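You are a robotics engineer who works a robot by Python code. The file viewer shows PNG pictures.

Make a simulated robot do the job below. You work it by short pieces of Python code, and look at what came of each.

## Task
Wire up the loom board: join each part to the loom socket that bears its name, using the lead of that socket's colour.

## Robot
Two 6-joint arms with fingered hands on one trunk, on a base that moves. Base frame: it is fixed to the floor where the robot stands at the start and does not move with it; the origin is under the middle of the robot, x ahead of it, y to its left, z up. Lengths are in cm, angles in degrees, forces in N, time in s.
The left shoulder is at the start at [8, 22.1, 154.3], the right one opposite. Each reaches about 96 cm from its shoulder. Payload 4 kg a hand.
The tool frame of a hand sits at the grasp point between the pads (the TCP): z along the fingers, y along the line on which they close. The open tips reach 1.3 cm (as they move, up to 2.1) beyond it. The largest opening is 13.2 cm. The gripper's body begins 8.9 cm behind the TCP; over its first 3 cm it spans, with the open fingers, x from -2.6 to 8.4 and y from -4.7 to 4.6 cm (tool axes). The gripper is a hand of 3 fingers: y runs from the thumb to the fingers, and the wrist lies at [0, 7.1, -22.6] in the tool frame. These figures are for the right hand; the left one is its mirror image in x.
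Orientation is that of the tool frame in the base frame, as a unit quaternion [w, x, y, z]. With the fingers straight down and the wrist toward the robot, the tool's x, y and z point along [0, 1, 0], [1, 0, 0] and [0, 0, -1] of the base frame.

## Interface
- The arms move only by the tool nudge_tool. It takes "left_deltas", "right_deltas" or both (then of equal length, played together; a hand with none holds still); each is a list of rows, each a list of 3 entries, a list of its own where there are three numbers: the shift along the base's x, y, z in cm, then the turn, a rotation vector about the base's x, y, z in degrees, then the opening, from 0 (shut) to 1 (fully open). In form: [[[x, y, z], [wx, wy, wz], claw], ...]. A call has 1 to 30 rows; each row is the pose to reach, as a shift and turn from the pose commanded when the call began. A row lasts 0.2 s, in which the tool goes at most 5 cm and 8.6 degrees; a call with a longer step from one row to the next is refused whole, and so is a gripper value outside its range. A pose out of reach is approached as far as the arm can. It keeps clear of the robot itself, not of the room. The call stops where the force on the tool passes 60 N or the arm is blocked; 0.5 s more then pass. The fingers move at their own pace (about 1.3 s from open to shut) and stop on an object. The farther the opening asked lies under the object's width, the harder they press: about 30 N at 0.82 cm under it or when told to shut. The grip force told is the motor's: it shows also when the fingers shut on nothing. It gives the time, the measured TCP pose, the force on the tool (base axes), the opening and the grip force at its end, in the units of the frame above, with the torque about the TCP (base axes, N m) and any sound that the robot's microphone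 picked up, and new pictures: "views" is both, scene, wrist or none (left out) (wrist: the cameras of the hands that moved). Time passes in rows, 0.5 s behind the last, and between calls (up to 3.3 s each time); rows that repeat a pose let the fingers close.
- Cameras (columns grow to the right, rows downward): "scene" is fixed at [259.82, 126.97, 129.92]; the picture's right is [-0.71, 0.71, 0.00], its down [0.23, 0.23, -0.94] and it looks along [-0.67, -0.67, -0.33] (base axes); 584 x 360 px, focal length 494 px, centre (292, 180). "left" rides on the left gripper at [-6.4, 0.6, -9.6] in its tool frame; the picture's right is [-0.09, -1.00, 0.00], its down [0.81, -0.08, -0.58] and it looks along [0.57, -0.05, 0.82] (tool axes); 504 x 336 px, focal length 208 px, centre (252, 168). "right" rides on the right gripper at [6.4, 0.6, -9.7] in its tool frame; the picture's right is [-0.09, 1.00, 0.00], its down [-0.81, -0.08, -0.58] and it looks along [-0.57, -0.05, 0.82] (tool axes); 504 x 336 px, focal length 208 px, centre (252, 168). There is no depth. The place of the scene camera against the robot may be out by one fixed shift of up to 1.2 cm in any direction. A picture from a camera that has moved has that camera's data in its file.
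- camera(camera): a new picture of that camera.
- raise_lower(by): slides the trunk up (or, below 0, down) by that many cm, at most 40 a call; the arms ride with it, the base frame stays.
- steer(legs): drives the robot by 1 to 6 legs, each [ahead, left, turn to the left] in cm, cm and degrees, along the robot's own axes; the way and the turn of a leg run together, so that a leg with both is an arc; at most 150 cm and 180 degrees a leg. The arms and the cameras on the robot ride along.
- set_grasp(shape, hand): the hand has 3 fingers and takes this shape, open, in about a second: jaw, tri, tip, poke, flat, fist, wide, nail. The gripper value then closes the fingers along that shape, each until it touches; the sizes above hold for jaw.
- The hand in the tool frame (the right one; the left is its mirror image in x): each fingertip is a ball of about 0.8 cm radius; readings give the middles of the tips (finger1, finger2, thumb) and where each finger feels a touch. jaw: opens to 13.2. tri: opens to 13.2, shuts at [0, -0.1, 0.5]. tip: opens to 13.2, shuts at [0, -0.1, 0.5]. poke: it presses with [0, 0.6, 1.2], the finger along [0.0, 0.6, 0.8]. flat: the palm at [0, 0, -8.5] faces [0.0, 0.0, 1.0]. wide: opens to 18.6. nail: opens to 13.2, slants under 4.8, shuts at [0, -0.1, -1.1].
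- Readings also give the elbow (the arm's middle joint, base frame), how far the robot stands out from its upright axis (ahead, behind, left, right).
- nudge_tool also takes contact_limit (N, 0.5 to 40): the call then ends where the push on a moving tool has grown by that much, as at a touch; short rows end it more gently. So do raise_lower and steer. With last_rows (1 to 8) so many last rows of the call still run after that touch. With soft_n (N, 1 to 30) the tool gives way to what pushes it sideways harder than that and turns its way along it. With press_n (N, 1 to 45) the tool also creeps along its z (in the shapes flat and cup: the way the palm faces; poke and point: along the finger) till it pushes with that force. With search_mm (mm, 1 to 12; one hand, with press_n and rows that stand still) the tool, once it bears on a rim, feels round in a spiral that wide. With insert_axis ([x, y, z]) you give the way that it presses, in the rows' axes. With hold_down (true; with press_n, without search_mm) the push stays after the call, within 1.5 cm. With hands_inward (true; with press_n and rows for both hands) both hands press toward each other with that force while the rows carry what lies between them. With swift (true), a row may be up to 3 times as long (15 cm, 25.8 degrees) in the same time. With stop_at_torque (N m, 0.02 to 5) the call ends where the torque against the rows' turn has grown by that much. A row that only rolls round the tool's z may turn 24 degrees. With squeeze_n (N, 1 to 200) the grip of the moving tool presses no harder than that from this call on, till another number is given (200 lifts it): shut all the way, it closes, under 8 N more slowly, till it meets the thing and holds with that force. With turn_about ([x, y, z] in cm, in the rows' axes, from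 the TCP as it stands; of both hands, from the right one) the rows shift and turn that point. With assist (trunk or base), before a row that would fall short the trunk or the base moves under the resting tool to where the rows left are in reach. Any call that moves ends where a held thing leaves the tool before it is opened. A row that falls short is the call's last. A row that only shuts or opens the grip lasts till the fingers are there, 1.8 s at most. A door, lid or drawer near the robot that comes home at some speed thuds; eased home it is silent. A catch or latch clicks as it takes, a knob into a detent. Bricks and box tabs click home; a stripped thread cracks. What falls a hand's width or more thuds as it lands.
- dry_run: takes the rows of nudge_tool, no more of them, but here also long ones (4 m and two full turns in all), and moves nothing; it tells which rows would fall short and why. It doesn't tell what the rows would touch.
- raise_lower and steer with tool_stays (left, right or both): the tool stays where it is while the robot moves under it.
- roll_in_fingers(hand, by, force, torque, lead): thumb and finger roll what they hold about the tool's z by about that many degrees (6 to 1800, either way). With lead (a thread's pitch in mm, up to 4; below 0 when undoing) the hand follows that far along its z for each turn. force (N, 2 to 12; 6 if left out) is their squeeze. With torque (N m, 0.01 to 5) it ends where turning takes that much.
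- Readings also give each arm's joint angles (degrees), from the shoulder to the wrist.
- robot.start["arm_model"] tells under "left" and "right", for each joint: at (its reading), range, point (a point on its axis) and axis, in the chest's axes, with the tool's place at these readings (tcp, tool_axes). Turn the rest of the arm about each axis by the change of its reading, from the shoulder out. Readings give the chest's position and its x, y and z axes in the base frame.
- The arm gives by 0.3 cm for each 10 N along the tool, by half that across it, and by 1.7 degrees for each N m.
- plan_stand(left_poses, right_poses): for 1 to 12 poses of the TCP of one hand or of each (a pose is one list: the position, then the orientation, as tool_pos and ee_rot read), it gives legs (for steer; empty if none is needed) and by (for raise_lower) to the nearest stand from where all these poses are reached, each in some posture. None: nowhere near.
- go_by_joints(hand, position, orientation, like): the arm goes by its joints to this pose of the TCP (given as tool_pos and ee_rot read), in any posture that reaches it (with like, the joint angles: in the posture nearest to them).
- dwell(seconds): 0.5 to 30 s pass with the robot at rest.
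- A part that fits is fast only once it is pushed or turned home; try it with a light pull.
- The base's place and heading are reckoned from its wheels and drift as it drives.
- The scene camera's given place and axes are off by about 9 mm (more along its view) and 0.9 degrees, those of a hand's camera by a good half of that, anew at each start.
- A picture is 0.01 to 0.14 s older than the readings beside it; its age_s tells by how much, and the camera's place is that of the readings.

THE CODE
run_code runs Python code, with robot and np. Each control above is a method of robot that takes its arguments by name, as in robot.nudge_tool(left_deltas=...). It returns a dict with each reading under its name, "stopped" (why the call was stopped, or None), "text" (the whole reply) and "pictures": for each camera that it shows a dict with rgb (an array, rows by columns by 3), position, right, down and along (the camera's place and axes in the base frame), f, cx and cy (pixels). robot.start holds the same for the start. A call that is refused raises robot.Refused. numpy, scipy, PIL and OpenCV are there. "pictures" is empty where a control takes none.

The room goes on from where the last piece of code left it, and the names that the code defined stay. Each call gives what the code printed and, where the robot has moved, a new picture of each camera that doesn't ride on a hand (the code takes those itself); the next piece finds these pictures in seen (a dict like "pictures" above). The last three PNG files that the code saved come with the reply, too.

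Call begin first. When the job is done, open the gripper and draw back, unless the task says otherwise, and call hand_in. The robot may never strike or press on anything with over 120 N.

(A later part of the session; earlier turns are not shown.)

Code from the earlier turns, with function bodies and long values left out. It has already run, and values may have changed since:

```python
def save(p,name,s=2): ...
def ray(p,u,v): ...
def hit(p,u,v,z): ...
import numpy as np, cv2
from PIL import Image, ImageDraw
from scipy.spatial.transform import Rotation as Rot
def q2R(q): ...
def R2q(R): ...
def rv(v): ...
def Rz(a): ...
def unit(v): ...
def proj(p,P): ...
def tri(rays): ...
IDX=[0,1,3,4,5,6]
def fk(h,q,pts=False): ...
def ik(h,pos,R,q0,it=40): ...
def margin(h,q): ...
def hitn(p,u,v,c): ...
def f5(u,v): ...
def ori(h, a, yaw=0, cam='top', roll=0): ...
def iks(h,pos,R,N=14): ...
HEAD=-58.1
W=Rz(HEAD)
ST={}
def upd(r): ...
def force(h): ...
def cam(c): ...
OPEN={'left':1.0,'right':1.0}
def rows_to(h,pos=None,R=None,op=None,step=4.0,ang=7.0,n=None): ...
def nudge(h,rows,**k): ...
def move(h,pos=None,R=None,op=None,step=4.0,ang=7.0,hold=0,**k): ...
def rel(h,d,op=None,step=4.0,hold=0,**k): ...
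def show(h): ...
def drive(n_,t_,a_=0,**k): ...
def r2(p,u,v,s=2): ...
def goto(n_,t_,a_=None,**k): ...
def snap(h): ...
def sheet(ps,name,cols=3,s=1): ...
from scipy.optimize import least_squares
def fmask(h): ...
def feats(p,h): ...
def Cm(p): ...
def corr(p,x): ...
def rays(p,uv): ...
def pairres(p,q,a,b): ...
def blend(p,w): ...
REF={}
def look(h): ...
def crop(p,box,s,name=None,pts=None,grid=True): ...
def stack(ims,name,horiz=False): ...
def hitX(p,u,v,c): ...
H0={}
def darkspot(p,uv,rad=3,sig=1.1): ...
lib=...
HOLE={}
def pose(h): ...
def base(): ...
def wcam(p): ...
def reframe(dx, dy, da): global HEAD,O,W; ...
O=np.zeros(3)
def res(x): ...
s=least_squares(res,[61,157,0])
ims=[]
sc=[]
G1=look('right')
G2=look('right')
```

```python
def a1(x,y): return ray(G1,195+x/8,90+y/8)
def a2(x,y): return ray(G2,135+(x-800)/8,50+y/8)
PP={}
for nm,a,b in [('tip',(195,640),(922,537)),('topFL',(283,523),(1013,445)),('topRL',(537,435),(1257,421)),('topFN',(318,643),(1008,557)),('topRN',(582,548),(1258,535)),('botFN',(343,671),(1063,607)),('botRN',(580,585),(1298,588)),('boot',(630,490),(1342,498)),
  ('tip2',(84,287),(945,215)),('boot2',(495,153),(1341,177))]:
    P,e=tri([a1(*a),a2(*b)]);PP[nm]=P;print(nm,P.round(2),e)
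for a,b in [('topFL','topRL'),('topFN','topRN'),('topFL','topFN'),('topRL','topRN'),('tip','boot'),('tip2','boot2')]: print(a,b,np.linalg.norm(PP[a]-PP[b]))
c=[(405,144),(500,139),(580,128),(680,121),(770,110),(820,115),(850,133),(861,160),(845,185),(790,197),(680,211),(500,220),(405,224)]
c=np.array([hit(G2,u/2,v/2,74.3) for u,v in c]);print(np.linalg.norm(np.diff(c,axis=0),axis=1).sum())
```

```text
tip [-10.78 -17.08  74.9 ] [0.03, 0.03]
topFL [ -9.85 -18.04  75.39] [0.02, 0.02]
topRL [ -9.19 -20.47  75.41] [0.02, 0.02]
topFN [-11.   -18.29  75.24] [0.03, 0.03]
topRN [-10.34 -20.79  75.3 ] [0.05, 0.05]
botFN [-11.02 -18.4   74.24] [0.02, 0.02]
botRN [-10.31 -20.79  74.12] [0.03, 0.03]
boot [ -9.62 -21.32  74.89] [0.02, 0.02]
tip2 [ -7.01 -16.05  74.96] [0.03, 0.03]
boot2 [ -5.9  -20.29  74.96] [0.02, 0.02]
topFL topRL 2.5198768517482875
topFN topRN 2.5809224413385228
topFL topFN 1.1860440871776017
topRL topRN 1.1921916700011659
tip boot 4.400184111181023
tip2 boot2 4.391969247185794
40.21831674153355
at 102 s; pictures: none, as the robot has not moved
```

```python
lib=r'''
BETA=24.5;TILT=62;ZT=74.1;ZA=74.75
SG={'left':1,'right':-1}
def CT(h): return np.array([0.6*SG[h],-0.03,0.45])
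def gR(h,yaw,a=None): return ori(h,TILT if a is None else a,yaw,'top',BETA*SG[h])
def tcp(h,C,R): return np.array(C,float)-R@CT(h)
def pinch(h):
    p,R=pose(h);return p+R@CT(h)
def chest():
    return W.T@(np.array(ST['chest position'])-O),W.T@np.array(ST['chest axes']).T
def qnow(h): return np.array(ST[h+'_joint angles'],float)
def track(h,poses,q0,cp,cR=np.eye(3),stp=8):
    # follow straight segments; returns end q, min margin, max err, min |q5|, max joint step, joint points
    q=np.array(q0,float);mm=999;me=0;ms=999;mj=0;pts=[]
    p0,R0=fk(h,q)
    for p,R in poses:
        p1=cR.T@(np.array(p)-cp);R1=cR.T@R;w=Rot.from_matrix(R1@R0.T).as_rotvec()
        n=max(1,int(np.linalg.norm(p1-p0)/stp*2)+1,int(np.degrees(np.linalg.norm(w))/stp)+1)
        for i in range(1,n+1):
            qn,e=ik(h,p0+(p1-p0)*i/n,Rot.from_rotvec(w*i/n).as_matrix()@R0,q,12)
            mj=max(mj,np.abs(qn-q).max());q=qn
            mm=min(mm,margin(h,q));me=max(me,e);ms=min(ms,abs(q[5]))
            pts.append(fk(h,q,True)[2]@cR.T+cp)
        p0,R0=p1,R1
    return q,mm,me,ms,mj,np.array(pts)
'''
open('lib4.py','w').write(lib); exec(lib)
print(chest())
h='left';qs=np.array([10,-10,0,100,60,-60,40.])
for cz in [140,125]:
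  for dy in [0,15,30,45]:
    cp=np.array([-73,0,cz]);R=gR(h,0);q0,e=ik(h,tcp(h,[-14,dy,82],R)-cp,R,qs)
    out=[]
    for yaw in [-60,-30,0,30,60,90,120,150]:
        seq=[(tcp(h,[-14,dy,75],gR(h,y)),gR(h,y)) for y in np.linspace(0,yaw,3)]
        q,mm,me,ms,mj,pts=track(h,seq,q0,cp,stp=12)
        out.append((yaw,int(mm),int(ms),round(me,1)) if me<0.3 else (yaw,'x'))
    print(cz,dy,q0[IDX].round(0),[tuple(map(str,o)) and ' '.join(map(str,o)) for o in out])
```

```text
(array([-72.639,  -1.169, 144.28 ]), array([[ 1.   , -0.007,  0.001],
       [ 0.007,  1.   , -0.   ],
       [-0.002,  0.   ,  1.   ]]))
140 0 [-26.  -2.  87.  28. -37.  56.] ['-60 30 26 0.0', '-30 54 26 0.0', '0 65 26 0.0', '30 25 18 0.0', '60 x', '90 x', '120 x', '150 x']
140 15 [ -2.  -7.  93.  46. -52.  28.] ['-60 20 44 0.0', '-30 37 44 0.0', '0 59 44 0.0', '30 59 19 0.0', '60 3 19 0.0', '90 x', '120 x', '150 x']
140 30 [ 23.  -3.  88.  53. -71.  10.] ['-60 x', '-30 25 64 0.0', '0 47 64 0.0', '30 47 28 0.0', '60 30 20 0.0', '90 x', '120 x', '150 x']
140 45 [ 42.  10.  73.  54. -85.  -3.] ['-60 x', '-30 x', '0 34 76 0.0', '30 34 45 0.0', '60 34 18 0.0', '90 2 19 0.0', '120 x', '150 x']
125 0 [-26.  -1. 112.  19. -60.  69.] ['-60 11 49 0.0', '-30 38 49 0.0', '0 40 49 0.0', '30 40 45 0.0', '60 13 45 0.0', '90 x', '120 x', '150 x']
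125 15 [ -2.  -7. 117.  37. -71.  47.] ['-60 x', '-30 21 62 0.0', '0 34 62 0.0', '30 34 45 0.0', '60 29 45 0.0', '90 1 45 0.0', '120 x', '150 x']
125 30 [ 23.  -2. 113.  49. -87.  30.] ['-60 x', '-30 7 79 0.0', '0 31 79 0.0', '30 31 50 0.0', '60 31 45 0.0', '90 16 45 0.0', '120 x', '150 x']
125 45 [  42.   10.   98.   54. -100.   17.] ['-60 x', '-30 0 92 0.0', '0 18 92 0.0', '30 18 63 0.0', '60 18 45 0.0', '90 18 45 0.0', '120 0 45 0.0', '150 x']
at 102 s; pictures: none, as the robot has not moved
```

```python
def oldcam(p,x=(61.45,157.028,-0.927)):
    q=dict(p);Ri=Rz(-x[2]);q['position']=Ri@(p['position']-[x[0],x[1],0])
    for k in['right','down','along']:q[k]=Ri@p[k]
    return q
RB={h:[oldcam(p) for p in REF[h]] for h in REF}
lib=r'''
XB=2.22;PPC=12
def rect(p,Yc,zc,w,hh):
    ys=Yc-(np.arange(int(w*PPC))-(int(w*PPC)-1)/2)/PPC;zs=zc-(np.arange(int(hh*PPC))-(int(hh*PPC)-1)/2)/PPC
    Y,Z=np.meshgrid(ys,zs);P=np.stack([np.full_like(Y,XB),Y,Z],-1)
    if ((P-p['position'])@p['along']).min()<2: return None,0
    uv=(proj(p,P)-0.5).astype(np.float32)
    g=cv2.cvtColor(p['rgb'],cv2.COLOR_RGB2GRAY)
    ins=((uv[...,0]>0)&(uv[...,0]<503)&(uv[...,1]>0)&(uv[...,1]<335))
    return cv2.remap(g,uv[...,0],uv[...,1],cv2.INTER_CUBIC,borderMode=cv2.BORDER_REPLICATE),ins.mean()
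def labmatch(p,sr=2.5,thr=0.62):
    out=[]
    for k,(P,T) in LAB.items():
        if np.linalg.norm(P-p['position'])>48: continue
        im,f=rect(p,P[1],P[2],T.shape[1]/PPC+2*sr,T.shape[0]/PPC+2*min(sr,1.5))
        if f<0.8: continue
        c=cv2.matchTemplate(im,T,cv2.TM_CCOEFF_NORMED);i,j=np.unravel_index(c.argmax(),c.shape)
        if c[i,j]<thr or i in(0,c.shape[0]-1) or j in(0,c.shape[1]-1): continue
        dj=0.5*(c[i,j-1]-c[i,j+1])/(c[i,j-1]-2*c[i,j]+c[i,j+1]);di=0.5*(c[i-1,j]-c[i+1,j])/(c[i-1,j]-2*c[i,j]+c[i+1,j])
        Q=P-np.array([0,(j+dj-(c.shape[1]-1)/2)/PPC,(i+di-(c.shape[0]-1)/2)/PPC])
        out.append((k,P,proj(p,Q),c[i,j]))
    return out
def shiftcam(p,x):
    q=dict(p);Ri=Rz(-x[2]);q['position']=Ri@(p['position']-[x[0],x[1],0])
    for k in['right','down','along']:q[k]=Ri@p[k]
    if 'tp' in p: q['tp']=Ri@(p['tp']-[x[0],x[1],0]);q['tR']=Ri@p['tR']
    return q
def reloc(ps,sr=2.5,apply=True):
    for it in range(2):
        ob=[(p,m) for p in ps for m in labmatch(p,sr if it==0 else 1.0,0.55 if it==0 else 0.62)]
        if len(ob)<3: print('reloc: too few',len(ob));return ps
        def res(x): return np.concatenate([proj(p,Rz(x[2])@m[1]+[x[0],x[1],0])-m[2] for p,m in ob]+[x*0.1])
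        s=least_squares(res,np.zeros(3),loss='soft_l1',f_scale=0.7)
        print('reloc',len(ob),s.x.round(2),'res',np.median(np.abs(res(s.x))).round(2),end='; ')
        if not apply: break
        reframe(*s.x);ps=[shiftcam(p,s.x) for p in ps]
    print();return ps
def refine(p):
    # small 6-dof correction of one picture's camera from the labels (board frame)
    ms=labmatch(p,1.0)
    if len(ms)<2: return p
    sg=np.array([.1,.1,.1,.15,.15,.15])
    def res(x): q=corr(p,x);return np.concatenate([(proj(q,m[1])-m[2])/0.3 for m in ms]+[x/sg])
    return corr(p,least_squares(res,np.zeros(6),loss='soft_l1').x)
'''
open('lib5.py','w').write(lib); exec(lib)
LAB={};rows_=[[],[]]
for k,P in HOLE.items():
    Pc=np.array([XB,P[1],P[2]+(3.0 if k[0]=='U' else 2.6)]);best=None
    for h in RB:
        for p in RB[h]:
            cs=proj(p,[Pc+[0,a,b] for a in(-4.2,0,4.2) for b in(-1,1)])
            if not((cs>1).all() and (cs[:,0]<502).all() and (cs[:,1]<334).all()): continue
            if any(fmask(h)[int(v),int(u)]==0 for u,v in cs): continue
            ar=cv2.contourArea(cv2.convexHull(cs.astype(np.float32)))
            if best is None or ar>best[0]:best=(ar,p)
    if best:
        T,_=rect(best[1],Pc[1],Pc[2],8,2);LAB[k]=(Pc,T);rows_[k[0]=='L'].append(Image.fromarray(T).convert('RGB'))
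print(list(LAB))
stack([stack(r,None,True) for r in rows_],'a.png')
reloc([look('left')],apply=False);reloc([RB['right'][0]],apply=False);
```

```text
['U0', 'U1', 'L1', 'U2', 'L2', 'U3', 'L3', 'U4', 'L4', 'U5', 'L5', 'U6', 'L6', 'U7', 'L7', 'U8', 'L8', 'U9', 'L9']
reloc 11 [-0.06  0.1  -0.13] res 0.05; 
reloc 12 [-0.07  0.02  0.12] res 0.17;
at 102 s; pictures: a.png
```

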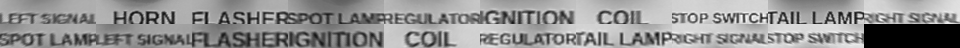

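```python
for k,(Pc,T) in list(LAB.items()):
    Pc=Pc-[0,0,0.3];best=None
    for h in RB:
        for p in RB[h]:
            cs=proj(p,[Pc+[0,a,b] for a in(-4.2,0,4.2) for b in(-1,1)])
            if not((cs>1).all() and (cs[:,0]<502).all() and (cs[:,1]<334).all()): continue
            if any(fmask(h)[int(v),int(u)]==0 for u,v in cs): continue
            ar=cv2.contourArea(cv2.convexHull(cs.astype(np.float32)))
            if best is None or ar>best[0]:best=(ar,p)
    if best: LAB[k]=(Pc,rect(best[1],Pc[1],Pc[2],8,1.7)[0])
h='left'
for cz in [134,122]:
 for bx in [-72,-62]:
  for dy in [30,45,60,75]:
    cp=np.array([bx,0,cz]);R=gR(h,30);q0,e=ik(h,tcp(h,[-12,dy,82],R)-cp,R,[20,0,0,100,60,-60,10])
    out=[]
    for yaw in [-20,0,60,90,105,120,135,150]:
        seq=[(tcp(h,[-12,dy,75],gR(h,y)),gR(h,y)) for y in np.linspace(30,yaw,3)]
        q,mm,me,ms,mj,pts=track(h,seq,q0,cp,stp=12)
        out.append(f'{yaw}:{int(mm)}/{int(ms)}' if me<0.3 else f'{yaw}:x')
        if yaw==105:q105=q;P105=pts[-1]
    print(cz,bx,dy,out,q105[IDX].round(0),P105[[2,4]].round(0).tolist())
```

```text
134 -72 30 ['-20:25/37', '0:45/37', '60:42/30', '90:1/30', '105:x', '120:x', '135:x', '150:x'] [-13.  29.  43. -57. -64. 172.] [[-43.0, 17.0, 103.0], [-13.0, 10.0, 89.0]]
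134 -72 45 ['-20:18/51', '0:32/51', '60:58/29', '90:17/29', '105:x', '120:x', '135:x', '150:x'] [  4.  25.  49. -56. -52. 172.] [[-45.0, 23.0, 102.0], [-13.0, 25.0, 89.0]]
134 -72 60 ['-20:x', '0:23/61', '60:49/32', '90:35/25', '105:3/25', '120:x', '135:x', '150:x'] [ 20.  34.  34. -58. -37. 169.] [[-42.0, 30.0, 105.0], [-13.0, 40.0, 89.0]]
134 -72 75 ['-20:x', '0:x', '60:x', '90:x', '105:x', '120:x', '135:x', '150:x'] [  34.   55.    2.  -85.  -13. -156.] [[-37.0, 40.0, 116.0], [-15.0, 55.0, 94.0]]
134 -62 30 ['-20:18/36', '0:37/36', '60:37/28', '90:3/29', '105:x', '120:x', '135:x', '150:x'] [-16.   9.  72. -54. -72. 172.] [[-45.0, 19.0, 98.0], [-13.0, 10.0, 89.0]]
134 -62 45 ['-20:7/59', '0:22/59', '60:45/30', '90:23/30', '105:7/30', '120:x', '135:x', '150:x'] [  5.   6.  76. -51. -57. 165.] [[-46.0, 23.0, 97.0], [-13.0, 25.0, 89.0]]
134 -62 60 ['-20:x', '0:19/71', '60:39/39', '90:39/29', '105:22/29', '120:2/30', '135:x', '150:x'] [ 24.  13.  67. -44. -41. 149.] [[-43.0, 27.0, 98.0], [-13.0, 40.0, 89.0]]
134 -62 75 ['-20:x', '0:x', '60:34/44', '90:34/22', '105:31/22', '120:x', '135:x', '150:x'] [ 39.  29.  42. -40. -25. 140.] [[-38.0, 36.0, 103.0], [-13.0, 55.0, 89.0]]
122 -72 30 ['-20:13/55', '0:31/55', '60:31/50', '90:19/50', '105:6/50', '120:x', '135:x', '150:x'] [-13.  23.  73. -51. -79. 165.] [[-47.0, 18.0, 89.0], [-13.0, 10.0, 89.0]]
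122 -72 45 ['-20:4/66', '0:20/66', '60:39/49', '90:35/49', '105:19/50', '120:4/49', '135:x', '150:x'] [  4.  21.  76. -45. -67. 153.] [[-48.0, 23.0, 88.0], [-13.0, 25.0, 89.0]]
122 -72 60 ['-20:7/74', '0:15/74', '60:36/51', '90:36/46', '105:30/46', '120:10/46', '135:x', '150:x'] [ 20.  26.  68. -38. -54. 142.] [[-46.0, 29.0, 90.0], [-13.0, 40.0, 89.0]]
122 -72 75 ['-20:x', '0:x', '60:36/50', '90:36/37', '105:36/37', '120:x', '135:x', '150:x'] [ 33.  41.  43. -34. -38. 135.] [[-41.0, 37.0, 96.0], [-13.0, 55.0, 89.0]]
122 -62 30 ['-20:6/53', '0:18/53', '60:18/48', '90:18/48', '105:9/48', '120:0/48', '135:x', '150:x'] [-16.   7.  95. -51. -85. 162.] [[-46.0, 20.0, 85.0], [-13.0, 10.0, 89.0]]
122 -62 45 ['-20:x', '0:10/72', '60:26/50', '90:26/50', '105:23/50', '120:11/50', '135:0/50', '150:x'] [  5.   5.  97. -43. -71. 148.] [[-47.0, 23.0, 85.0], [-13.0, 25.0, 89.0]]
122 -62 60 ['-20:x', '0:5/84', '60:27/56', '90:27/49', '105:27/50', '120:22/50', '135:7/50', '150:x'] [ 24.  11.  90. -33. -58. 133.] [[-45.0, 26.0, 86.0], [-13.0, 40.0, 89.0]]
122 -62 75 ['-20:x', '0:15/85', '60:25/60', '90:25/44', '105:25/44', '120:25/44', '135:5/44', '150:x'] [ 39.  24.  72. -22. -46. 119.] [[-40.0, 34.0, 89.0], [-13.0, 55.0, 89.0]]
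at 102 s; pictures: none, as the robot has not moved
```

```python
lib=r'''
def chk(h,seq,quiet=False):
    cp,cR=chest();q,mm,me,ms,mj,pts=track(h,seq,qnow(h),cp,cR)
    ok=me<0.4 and mj<40 and mm>0.5
    if not quiet or not ok: print('chk',h,'margin',round(mm),'err',round(me,1),'q5',round(ms),'jstep',round(mj),'elbow z',pts[:,2,2].min().round(),'wrist z',pts[:,4,2].min().round(),q[IDX].round())
    return ok
def go(h,C,yaw,a=None,op=None,hold=2,**k):
    R=gR(h,yaw,a);p=tcp(h,C,R)
    assert chk(h,[(p,R)],True),'path'
    return move(h,p,R,op,hold=hold,**k)
def park(h,z=92,x=44,y=28,**k):
    b=base();return go(h,[b[0]+x,b[1]+SG[h]*y,z],0,hold=0,**k)
def trunk(z,**k):
    d=z-ST['chest position'][2]
    if abs(d)>0.7:
        r=upd(robot.raise_lower(by=float(d),**k))
        if r['stopped']: print('STOPPED',r['stopped'])
def plugpts(c,u,w=None):
    u=unit(u);w=np.array([0,0,1.]) if w is None else w;v=unit(np.cross(w,u));w=np.cross(u,v)
    B=np.array([c+a*1.3*u+b*.625*v+d*.625*w for a in(-1,1) for b in(-1,1) for d in(-1,1)])
    E=[(i,j) for i in range(8) for j in range(i) if bin(i^j).count('1')==1]
    return [(B[i],B[j]) for i,j in E]+[(c+1.3*u,c+2.5*u),(c-1.3*u,c-1.9*u)]
def dirv(yaw,pitch=0): return Rz(yaw)@np.array([np.cos(np.radians(pitch)),0,np.sin(np.radians(pitch))])
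def zoom(p,P,r=45,s=7,segs=(),pts=(),name=None,ry=None):
    u,v=proj(p,P);ry=ry or r
    u=int(np.clip(u,r,504-r));v=int(np.clip(v,ry,336-ry));box=(u-r,v-ry,u+r,v+ry)
    im=crop(p,box,s,pts=proj(p,pts) if len(pts) else None);d=ImageDraw.Draw(im)
    for a,b in segs:
        A,B=(proj(p,[a,b])-box[:2])*s;d.line([tuple(A),tuple(B)],fill=(255,0,255))
    if name: im.save(name)
    return im
def plugfrom(p,tip,boot,s=1):
    T=hit(p,tip[0]/s,tip[1]/s,ZA);B=hit(p,boot[0]/s,boot[1]/s,ZA);u=unit(T-B)
    c=(T-2.5*u+B+1.9*u)/2;yaw=np.degrees(np.arctan2(u[1],u[0]))
    print('plug',c.round(2),round(yaw,1),'len',np.linalg.norm(T-B).round(2));return c,yaw
'''
open('lib6.py','w').write(lib); exec(lib)
rel('right',[0,0,14])
park('right',109);park('left',109)
trunk(127)
goto(-65,-73,0)
print(base());show('left');show('right')
upd(robot.set_grasp(shape='tip',hand='left'))
go('left',[-14,-24,88],30,op=0.45)
p=look('left');p=reloc([p])[0]
c=np.array([-10.12,-19.5,ZA]);yaw=105.3
go('left',c-0.4*dirv(yaw)+[0,0,5],yaw,op=0.3)
show('left')
p=look('left');save(p,'a.png')
```

```text
[-65.897 -70.167  -1.073]
left p [-21.35 -43.55  92.35] z [ 0.88 -0.02 -0.47] y [0.22 0.91 0.37] F [-0.1  0.1  1.2] w 13.17 g 0.1 q [34.4, -20.9, 142.6, 54.7, -102.2, 32.0]
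right p [-22.72 -99.56  92.31] z [ 0.88 -0.02 -0.47] y [ 0.17 -0.92  0.36] F [ 0.3  1.  -0.5] w 13.19 g 0.2 q [36.8, -20.9, 142.6, 55.2, -103.4, 31.6]
reloc 6 [-0.23  1.1  -0.14] res 0.1; reloc 7 [-0.01 -0.02  0.  ] res 0.09; 
left p [ -9.61 -20.09  80.43] z [-0.23  0.85 -0.47] y [-0.93 -0.05  0.37] F [ 0.1 -0.5 -0.2] w 3.99 g 0.0 q [12.9, 14.1, 85.6, -40.4, -63.7, 144.1]
at 120 s; pictures: scene, a.png
```

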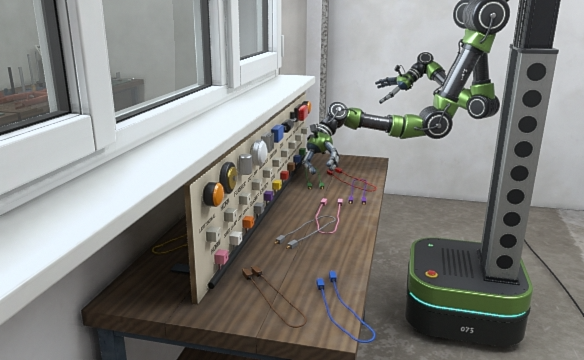

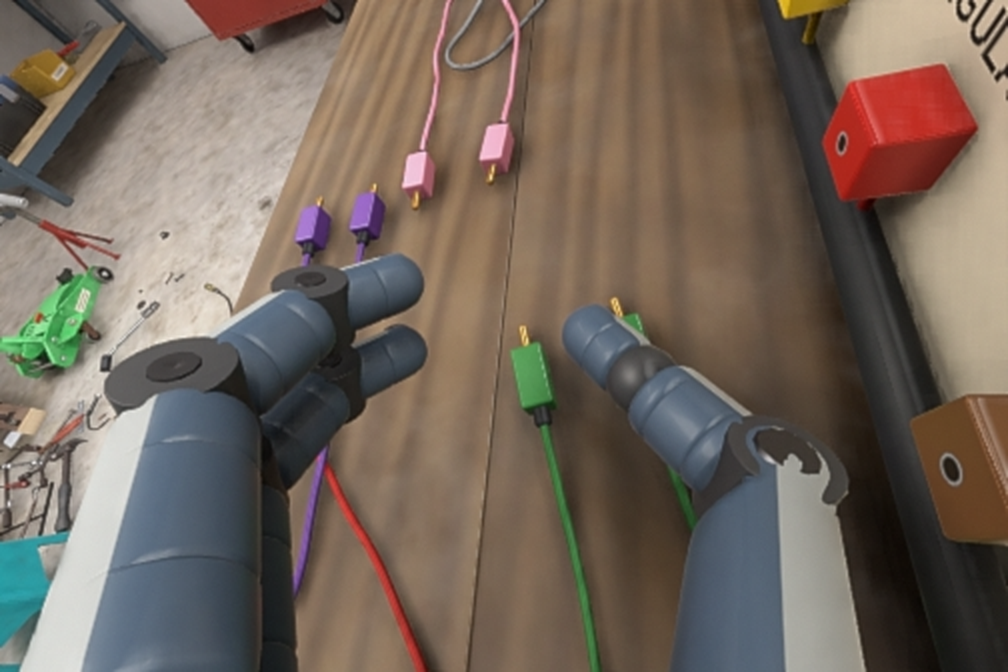

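```python
TILT=60
c2,yaw2=plugfrom(p,(522,326),(544,425),2)
print(c,yaw)
z1=zoom(p,c2,segs=plugpts(c2,dirv(yaw2)))
C=c2-0.4*dirv(yaw2)
go('left',[C[0],C[1],ZT+2.6],yaw2,op=0.15,hold=5)
p=look('left');print(pinch('left'),ST['left_fingertips'])
z2=zoom(p,c2,segs=plugpts(c2,dirv(yaw2)))
stack([z1,z2],'a.png',True)
```

```text
plug [-10.   -19.37  74.75] 105.7 len 4.45
[-10.12 -19.5   74.75] 105.3
[ -9.998 -19.738  76.672] [[-1.26, 1.84, 0.4], [1.2, 1.84, 0.48], [-0.04, -1.92, 0.4]]
at 122 s; pictures: scene, a.png
```

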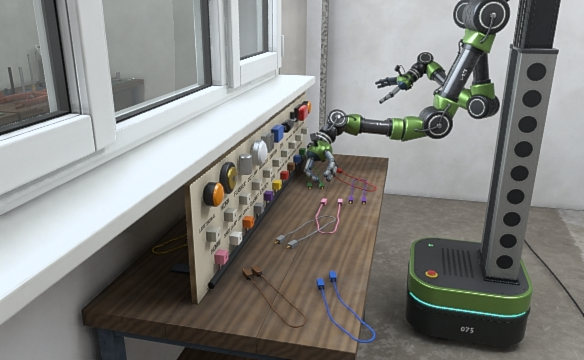

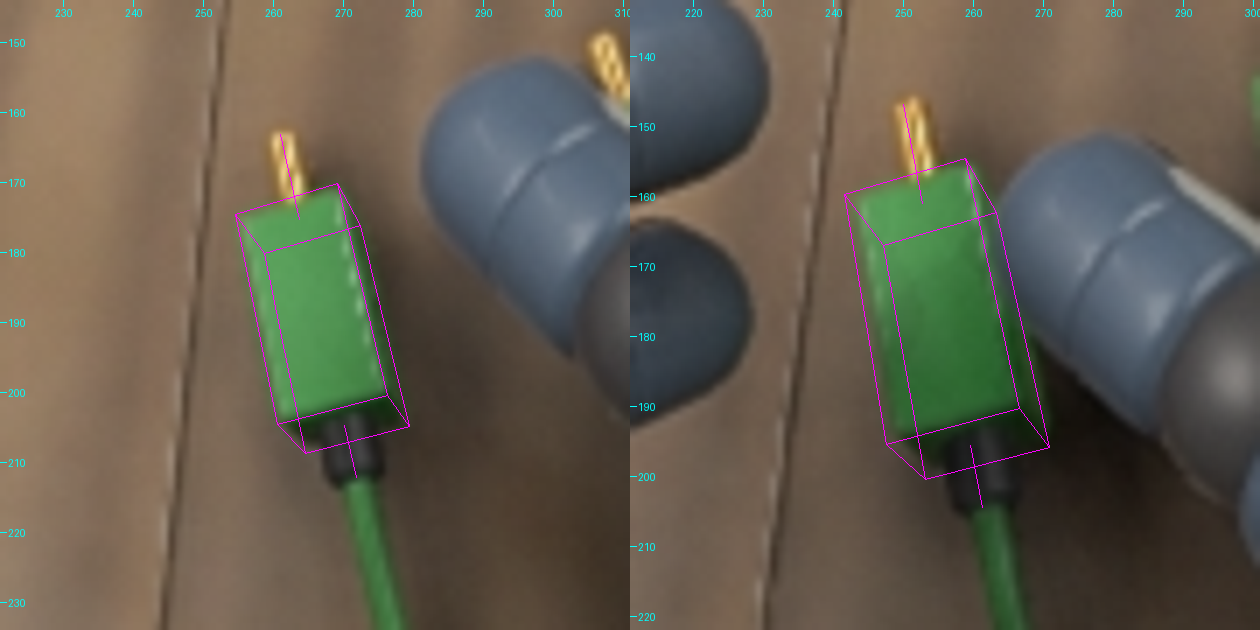

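```python
def tipsW(h):
    p,R=pose(h);return np.array(ST[h+'_fingertips'])@R.T+p
d=C-pinch('left');d[2]=0
rel('left',d+[0,0,-1.0])
r=rel('left',[0,0,-1.0],step=0.15,contact_limit=2.5);print(pinch('left'),force('left'),tipsW('left'))
print(r['text'])
p=look('left');zoom(p,c2,segs=plugpts(c2,dirv(yaw2)),name='a.png')
```

```text
STOPPED: stopped in row 6 (left hand): the force on the tool changed by as much as was asked; the commanded pose now lies on the row's line, as far along as the tool got
[ -9.824 -19.585  75.242] [-0.429  0.256  1.1  ] [[-11.045 -18.708  77.41 ]
 [-11.738 -19.985  75.423]
 [ -7.875 -19.179  75.095]]
t: 124.3
left_tool_pos: [144.82, 29.73, 75.95]
left_ee_rot: [0.409, -0.167, 0.848, 0.292]
left_force: [0.0, 0.5, 1.1]
left_wrist_torque: [-0.02, -0.04, 0.03]
left_width: 1.94
left_gripper_force: 0.0
left_shape: tip
left_fingertips: [[-1.26, 1.84, 0.4], [1.2, 1.84, 0.48], [-0.04, -1.92, 0.4]]
left_touch: [-, -, [0.48, -2.05, 1.48]]
left_joint angles: [13.6, 14.4, 0.0, 78.4, -41.4, -58.1, 149.7]
left_elbow: [103.75, 45.84, 91.82]
right_tool_pos: [68.87, -1.04, 92.36]
right_ee_rot: [0.345, 0.816, -0.266, 0.38]
right_force: [-0.7, -0.1, 0.2]
right_wrist_torque: [0.01, -0.01, 0.01]
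right_width: 13.19
right_gripper_force: 0.0
right_shape: jaw
right_fingertips: [[1.21, 7.36, 0.54], [-1.17, 7.41, 0.55], [0.0, -7.5, 0.4]]
right_joint angles: [36.9, -21.0, 0.0, 142.7, 55.3, -103.4, 31.6]
right_elbow: [57.7, 43.13, 90.84]
left joints allow a turn about the tool's z of: [140.0, -10.0]
trunk travel left (down, up): [-52.4, 31.6]
robot x, y, heading: [71.71, 51.2, -60.1]
stands out: [63.3, 29.0, 54.8, 41.3]
chest position: [71.73, 51.06, 127.21]
chest axes: [[0.5019, -0.8649, -0.0016], [0.8649, 0.5019, -0.0002], [0.0009, -0.0013, 1.0]]
stopped in row 6 (left hand): the force on the tool changed by as much as was asked; the commanded pose now lies on the row's line, as far along as the tool got
at 124 s; pictures: scene, a.png
```

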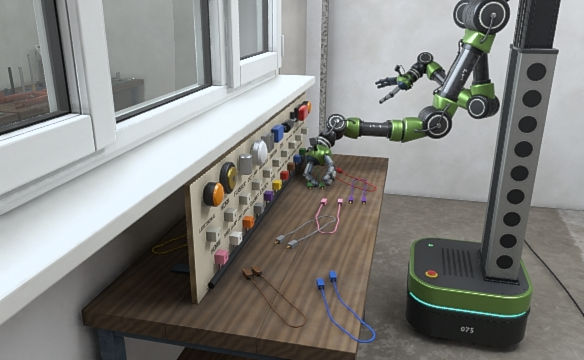

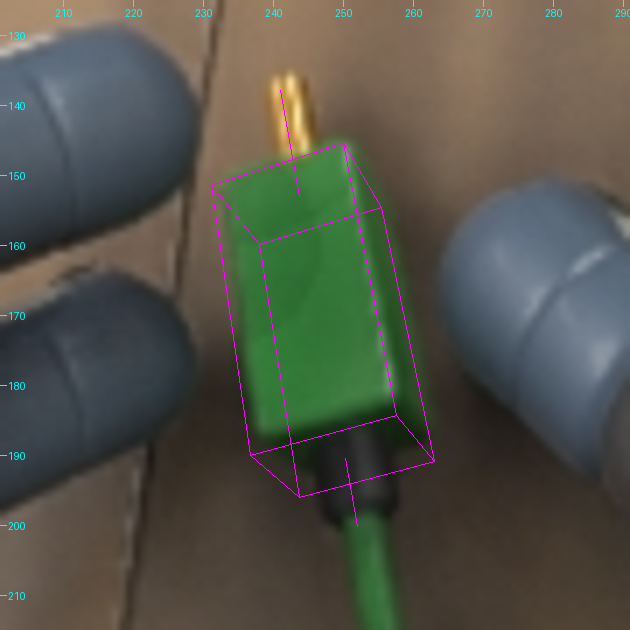

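```python
r=rel('left',[0,0,0],op=0.10,hold=2);print(ST['left_width'],ST.get('left_touch'),tipsW('left'))
r=rel('left',[0,0,-0.6],step=0.08,contact_limit=3);print(pinch('left'),force('left'),tipsW('left'),r.get('left_touch'))
p1=look('left')
r=rel('left',[0,0,0],op=0.0,hold=5,squeeze_n=15);print(pinch('left'),force('left'),tipsW('left'),r.get('left_touch'),r['left_width'],r['left_gripper_force'],r['left_fingertips'])
p2=look('left')
stack([zoom(p,c2,segs=plugpts(c2,dirv(yaw2))) for p in(p1,p2)],'a.png',True)
```

```text
1.06 [None, [0.99, 0.75, 0.48], [0.33, -0.5, 0.31]] [[-10.565 -18.574  77.064]
 [-11.279 -19.856  75.239]
 [ -8.518 -19.297  75.265]]
STOPPED: stopped in row 8 (left hand): the force on the tool changed by as much as was asked; the commanded pose now lies on the row's line, as far along as the tool got
[-10.008 -19.638  74.932] [-0.377 -0.241  0.8  ] [[-10.744 -18.66   76.776]
 [-11.455 -19.94   74.95 ]
 [ -8.589 -19.294  74.958]] [None, [0.82, 0.55, 0.49], [0.58, -1.16, 0.97]]
[-10.017 -19.633  74.922] [-0.104  0.411 -0.5  ] [[ -9.775 -18.885  76.597]
 [-11.464 -19.935  74.94 ]
 [ -8.985 -19.379  75.183]] [None, [0.86, 0.83, 0.54], [0.3, -0.25, 0.28]] 0.73 10.6 [[-1.2, 0.31, 0.19], [1.15, 1.34, 0.53], [-0.03, -0.91, 0.29]]
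at 130 s; pictures: scene, a.png
```

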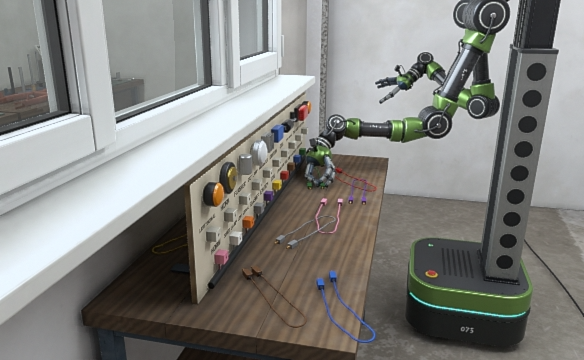

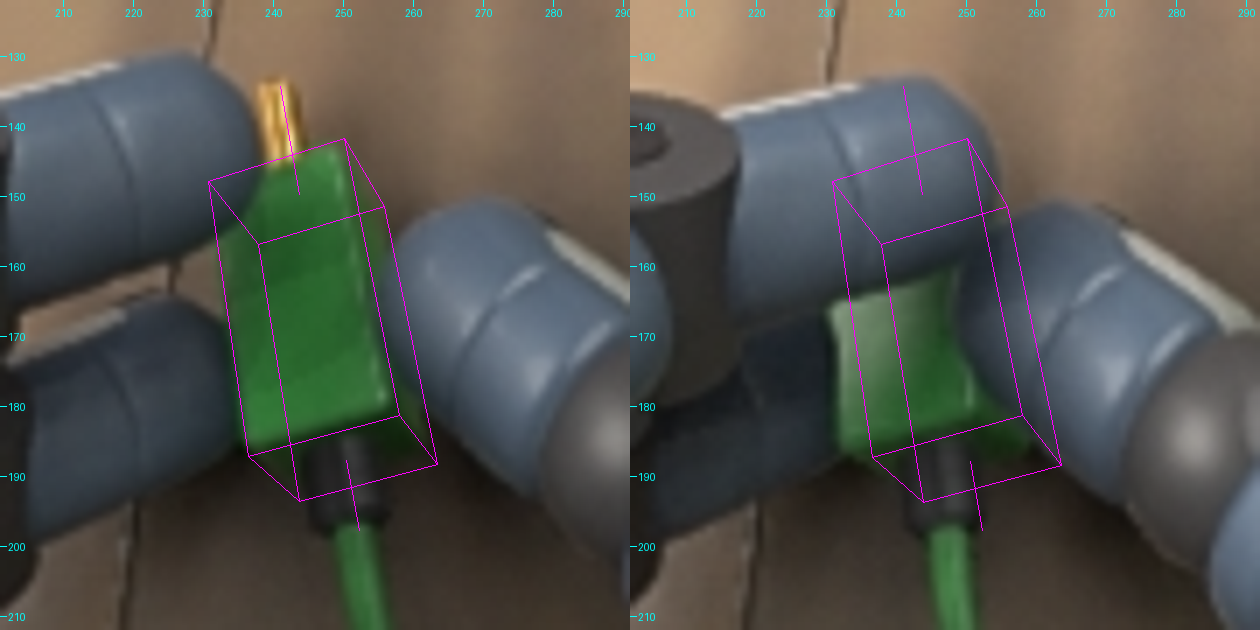

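```python
r=rel('left',[0,0,4],step=0.6,hold=2);print(pinch('left'),force('left'),r.get('left_touch'),r['left_width'],r['left_gripper_force'],r['left_fingertips'])
p1=look('left');zoom(p1,pinch('left'),r=70,s=5,name='a.png')
crop(cam('scene'),(280,140,360,210),8,'b.png')
```

```text
[ -9.926 -19.758  78.892] [0.769 1.288 0.   ] [None, [0.94, 0.94, 0.54], [0.32, -0.27, 0.31]] 0.52 15.0 [[-1.22, 0.21, 0.14], [1.24, 1.35, 0.66], [0.06, -0.83, 0.32]]
at 132 s; pictures: scene, a.png, b.png
```

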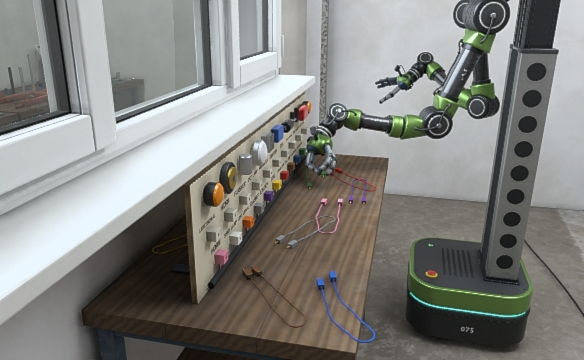

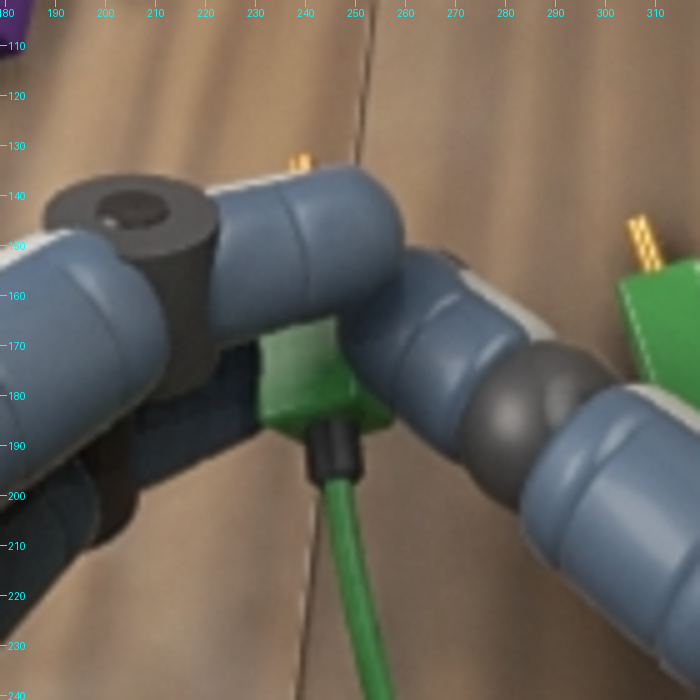

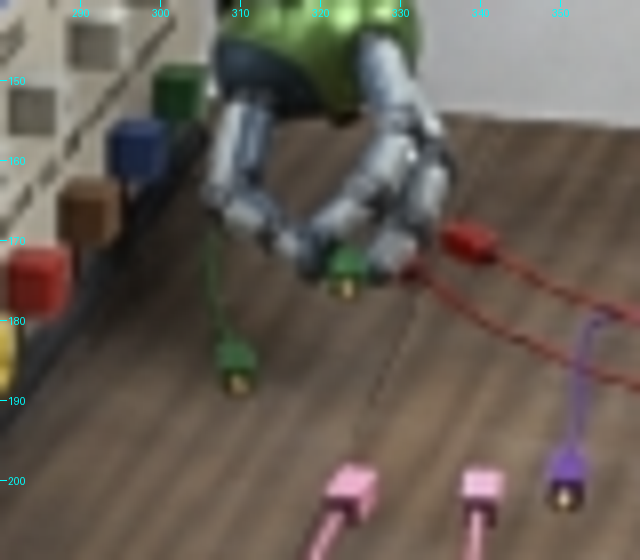

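```python
rel('left',[-2,0,4])
H=HOLE['L9']
go('left',[-10,-33,83],50,ang=6)
go('left',H+[-4.6,0,0.2],0,ang=6)
show('left');print(ST['left_touch'],ST['left_width'])
def observe(h,H,dy=13.5,x=-7.5,yaw=28,a=85,z=None):
    z=(81.5 if H[2]<82 else 84) if z is None else z
    R=ori(h,a,-SG[h]*yaw);p=np.array([x,H[1]+SG[h]*dy,z])
    assert chk(h,[(p,R)],True)
    return move(h,p,R,op=0.0,hold=2)
observe('right',H)
show('right')
pl=look('left');pr=look('right')
save(pl,'a.png');save(pr,'b.png')
```

```text
left p [ -4.84 -41.5   79.94] z [ 0.87 -0.   -0.5 ] y [0.21 0.91 0.36] F [-0.3  0.1 -0.1] w 0.49 g 15.2 q [23.7, -1.3, 104.6, 48.6, -83.9, 25.6]
[None, [0.87, 0.76, 0.51], [0.27, -0.32, 0.45]] 0.49
right p [-20.47 -95.44  91.05] z [ 0.9   0.04 -0.44] y [ 0.2  -0.93  0.31] F [ 0.5  1.4 -0.3] w 11.21 g 0.0 q [26.0, -23.8, 140.5, 54.5, -92.8, 33.0]
at 139 s; pictures: scene, a.png, b.png
```

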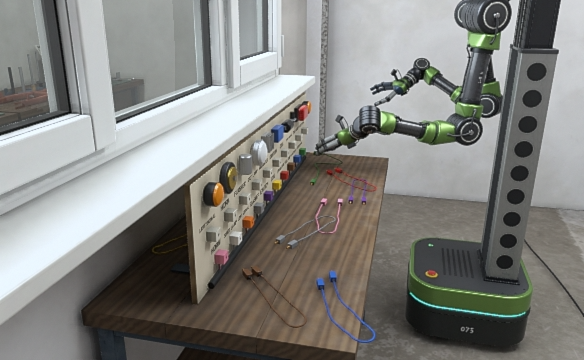

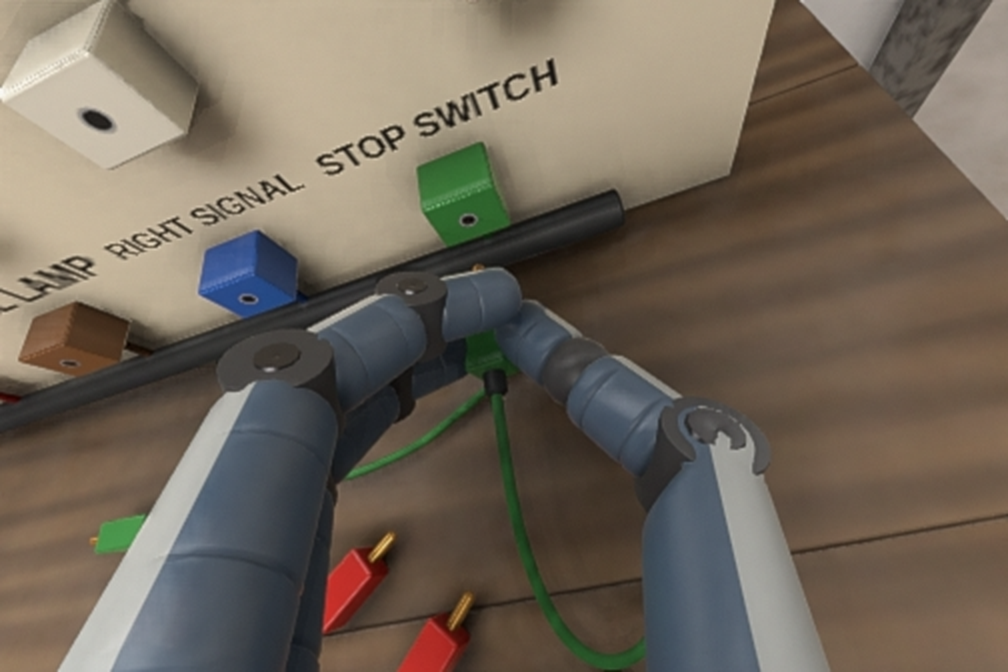

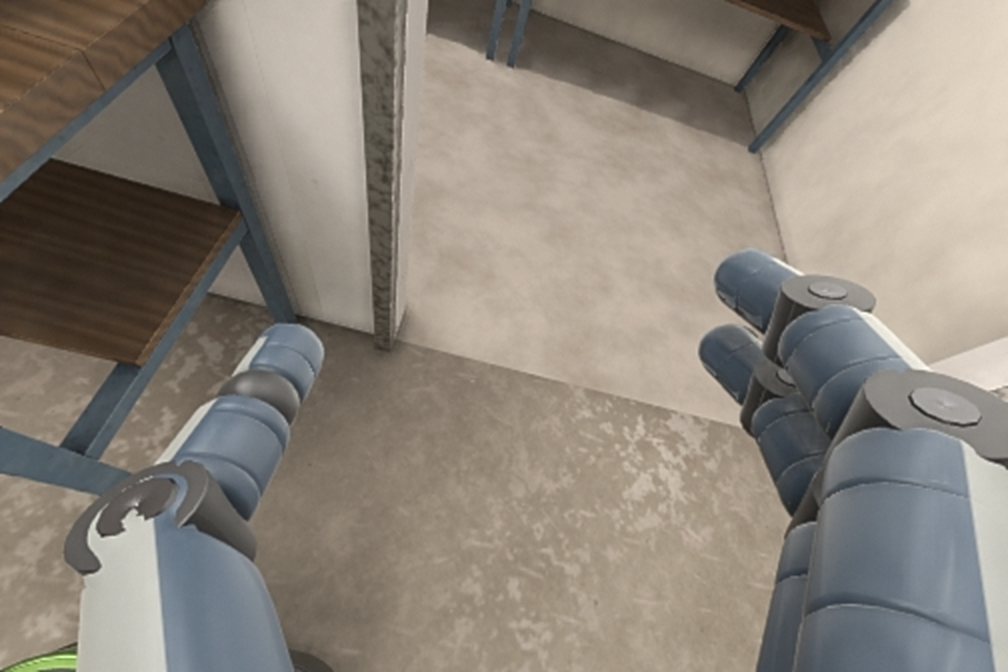

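```python
print(ST['text'][-700:])
R=ori('right',85,28);p=np.array([-7.5,H[1]-13.5,81.5])
print(robot.dry_run(right_deltas=rows_to('right',p,R))['text'])
```

```text
2]
right_width: 11.21
right_gripper_force: 0.0
right_shape: jaw
right_fingertips: [[1.12, 6.35, 0.59], [-1.17, 6.32, 0.56], [0.04, -6.38, 0.58]]
right_joint angles: [26.0, -23.8, 0.0, 140.5, 54.5, -92.8, 33.0]
right_elbow: [55.6, 44.75, 91.13]
right hand out of reach, approached as far as the arm can: row 2 (row 2: the arm would meet the robot's body; short by 1.8 cm and 2.0 degrees)
right joints allow a turn about the tool's z of: [0.0, -220.0]
trunk travel left (down, up): [-52.4, 31.6]
robot x, y, heading: [71.7, 51.2, -60.1]
stands out: [62.2, 29.0, 43.7, 37.6]
chest position: [71.71, 51.1, 127.21]
chest axes: [[0.5019, -0.8649, -0.0012], [0.8649, 0.5019, -0.0002], [0.0008, -0.001, 1.0]]
right hand would fall short: row 1, 2, 3, 4, 5, 6, 7, 8, 9, 10, 11 (row 1: the arm would meet the robot's body; short by 4.0 cm and 3.0 degrees; another posture of the arm reaches the last pose; with assist the robot looks for a place from which the rows are in reach)
right fingertips at the last pose, as now bent (base frame): [[114.4, 6.6, 82.6], [114.3, 6.6, 80.2], [118.1, 13.2, 81.4]]
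at 141 s; pictures: scene
```

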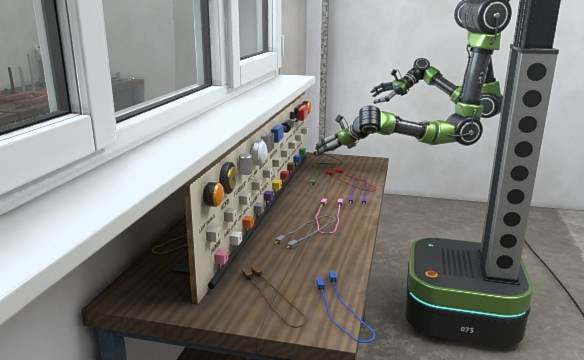

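```python
def nudge(h,rows,**k):
    r=upd(robot.nudge_tool(**{h+'_deltas':rows},**k))
    if r['stopped']: print('STOPPED:',r['stopped'][:110])
    for l in r['text'].split('\n'):
        if 'out of reach' in l or 'sound' in l.lower() or 'heard' in l.lower() or 'click' in l.lower() or 'thud' in l.lower(): print('  !',l)
    return r
def dry(h,seq):
    p0,R0=pose(h);rows=[]
    for p,R in seq:
        rows.append([(W@(np.array(p)-p0)).tolist(),(W@np.degrees(Rot.from_matrix(R@R0.T).as_rotvec())).tolist(),float(OPEN[h])])
    t=robot.dry_run(**{h+'_deltas':rows})['text'].split('\n')[0]
    if 'fall short' in t: print('DRY',t);return False
    return True
seq=[(np.array([-5,-88,86.]),ori('right',75,10)),(p,R)]
if dry('right',seq):
    for pp,RR in seq: move('right',pp,RR,hold=2)
show('right')
pr=look('right');save(pr,'b.png')
```

```text
right p [ -7.49 -54.78  81.28] z [ 0.88  0.47 -0.09] y [ 0.47 -0.88  0.  ] F [ 0.  -0.6  0.4] w 0.0 g 30.3 q [-34.0, 4.1, 81.3, 89.7, -34.6, 0.8]
at 148 s; pictures: scene, b.png
```

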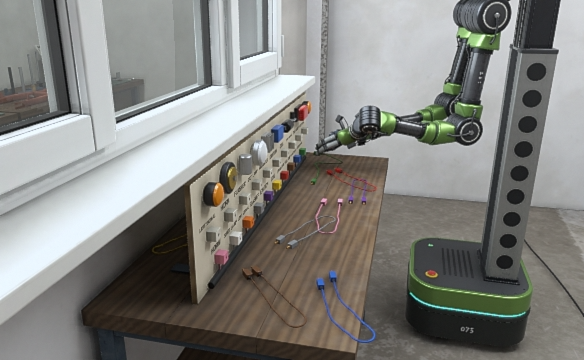

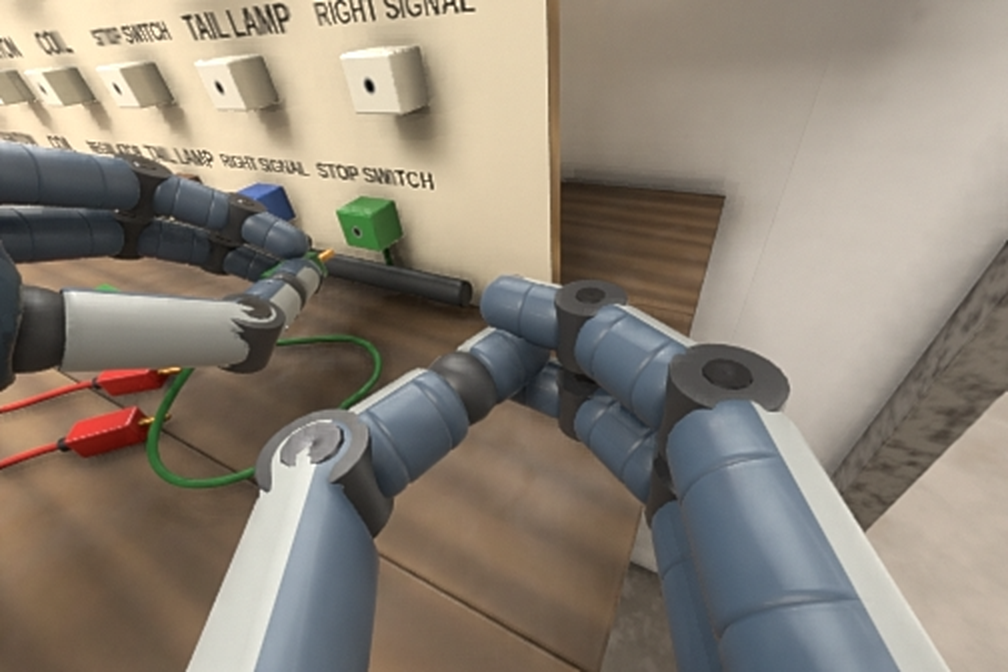

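```python
pl=refine(look('left'));pr=refine(look('right'))
def tipnom(h):
    p,R=pose(h);return pinch(h)+R@gR(h,0).T@np.array([2.9,0,-0.2])
T=tipnom('left');print(T)
stack([zoom(pl,(H+T)/2,r=32,s=10,pts=[H,T]),zoom(pr,(H+T)/2,r=32,s=10,pts=[H,T])],'a.png',True)
```

```text
[ -1.817 -41.277  79.005]
at 148 s; pictures: a.png
```

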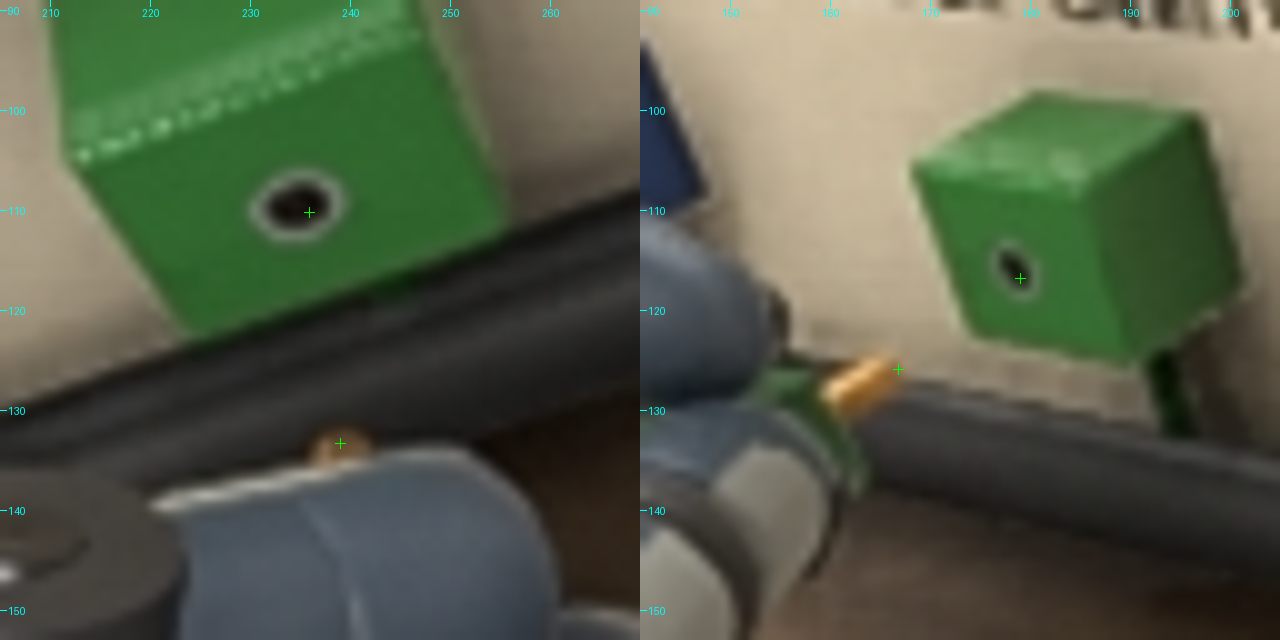

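```python
def tipoff(H,obs):
    rs=[]
    for p,hole,tip in obs:
        d=proj(p,H)-np.array(hole);rs.append(ray(p,*(np.array(tip)+d)))
    T,e=tri(rs);print('tip-hole',(T-H).round(2),e);return T-H
off=tipoff(H,[(pl,(234.6,109.5),(239.2,133.8)),(pr,(178.4,116),(165.8,125.7))])
rel('left',[-0.5-off[0],-off[1],-off[2]],step=0.5,hold=2)
pl=refine(look('left'));pr=refine(look('right'));T=H+[-0.5,0,0]
print(tipnom('left'))
stack([zoom(pl,(H+T)/2,r=32,s=10,pts=[H,T]),zoom(pr,(H+T)/2,r=32,s=10,pts=[H,T])],'a.png',True)
```

```text
tip-hole [-1.96  0.03 -0.18] [0.0, 0.0]
[ -0.364 -41.34   79.135]
at 149 s; pictures: scene, a.png
```

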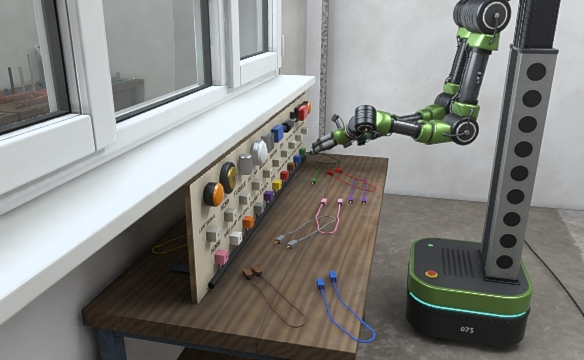

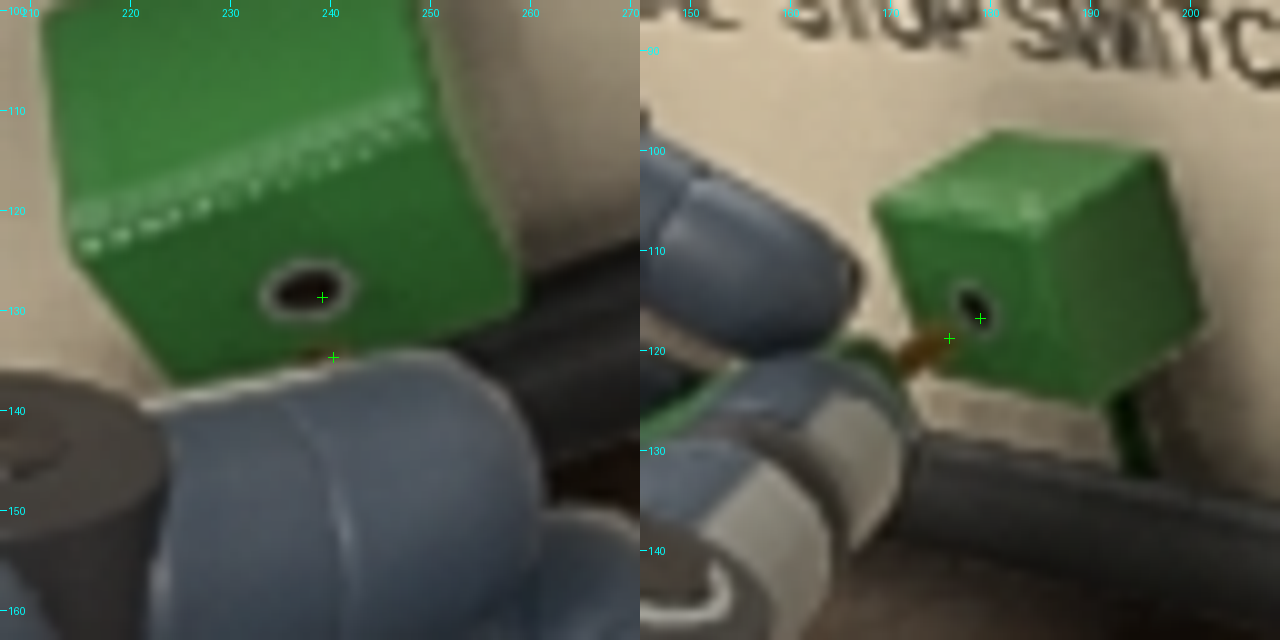

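```python
off=tipoff(H,[(pl,(237.8,128.2),(239.5,135.8)),(pr,(178.4,115.8),(175,118.6))])
p0=pinch('left')
rows=[[(W@np.array([dx,-off[1],-off[2]])).tolist(),[0,0,0],0.0] for dx in [0.1,0.2]+list(np.arange(0.3,-off[0]+1.5,0.12))]
r=nudge('left',rows,contact_limit=8)
print(pinch('left')-p0,force('left'),r['left_touch'],r['left_width']);print(r['text'][-300:])
pl=refine(look('left'));pr=refine(look('right'))
stack([zoom(pl,H+[-1,0,0],r=40,s=8,pts=[H]),zoom(pr,H+[-1,0,0],r=32,s=10,pts=[H])],'a.png',True)
```

```text
tip-hole [-0.58 -0.01 -0.06] [0.01, 0.01]
STOPPED: stopped in row 16 (left hand): the force on the tool changed by as much as was asked; the commanded pose now l
[ 1.356 -0.147  0.06 ] [-2.503 -0.486  0.4  ] [None, [0.89, 0.72, 0.51], [0.33, -0.48, 0.51]] 0.48
3.6, 31.9]
chest position: [71.74, 51.02, 127.07]
chest axes: [[0.5017, -0.865, -0.0016], [0.865, 0.5017, -0.0008], [0.0014, -0.001, 1.0]]
stopped in row 16 (left hand): the force on the tool changed by as much as was asked; the commanded pose now lies on the row's line, as far along as the tool got
at 153 s; pictures: scene, a.png
```

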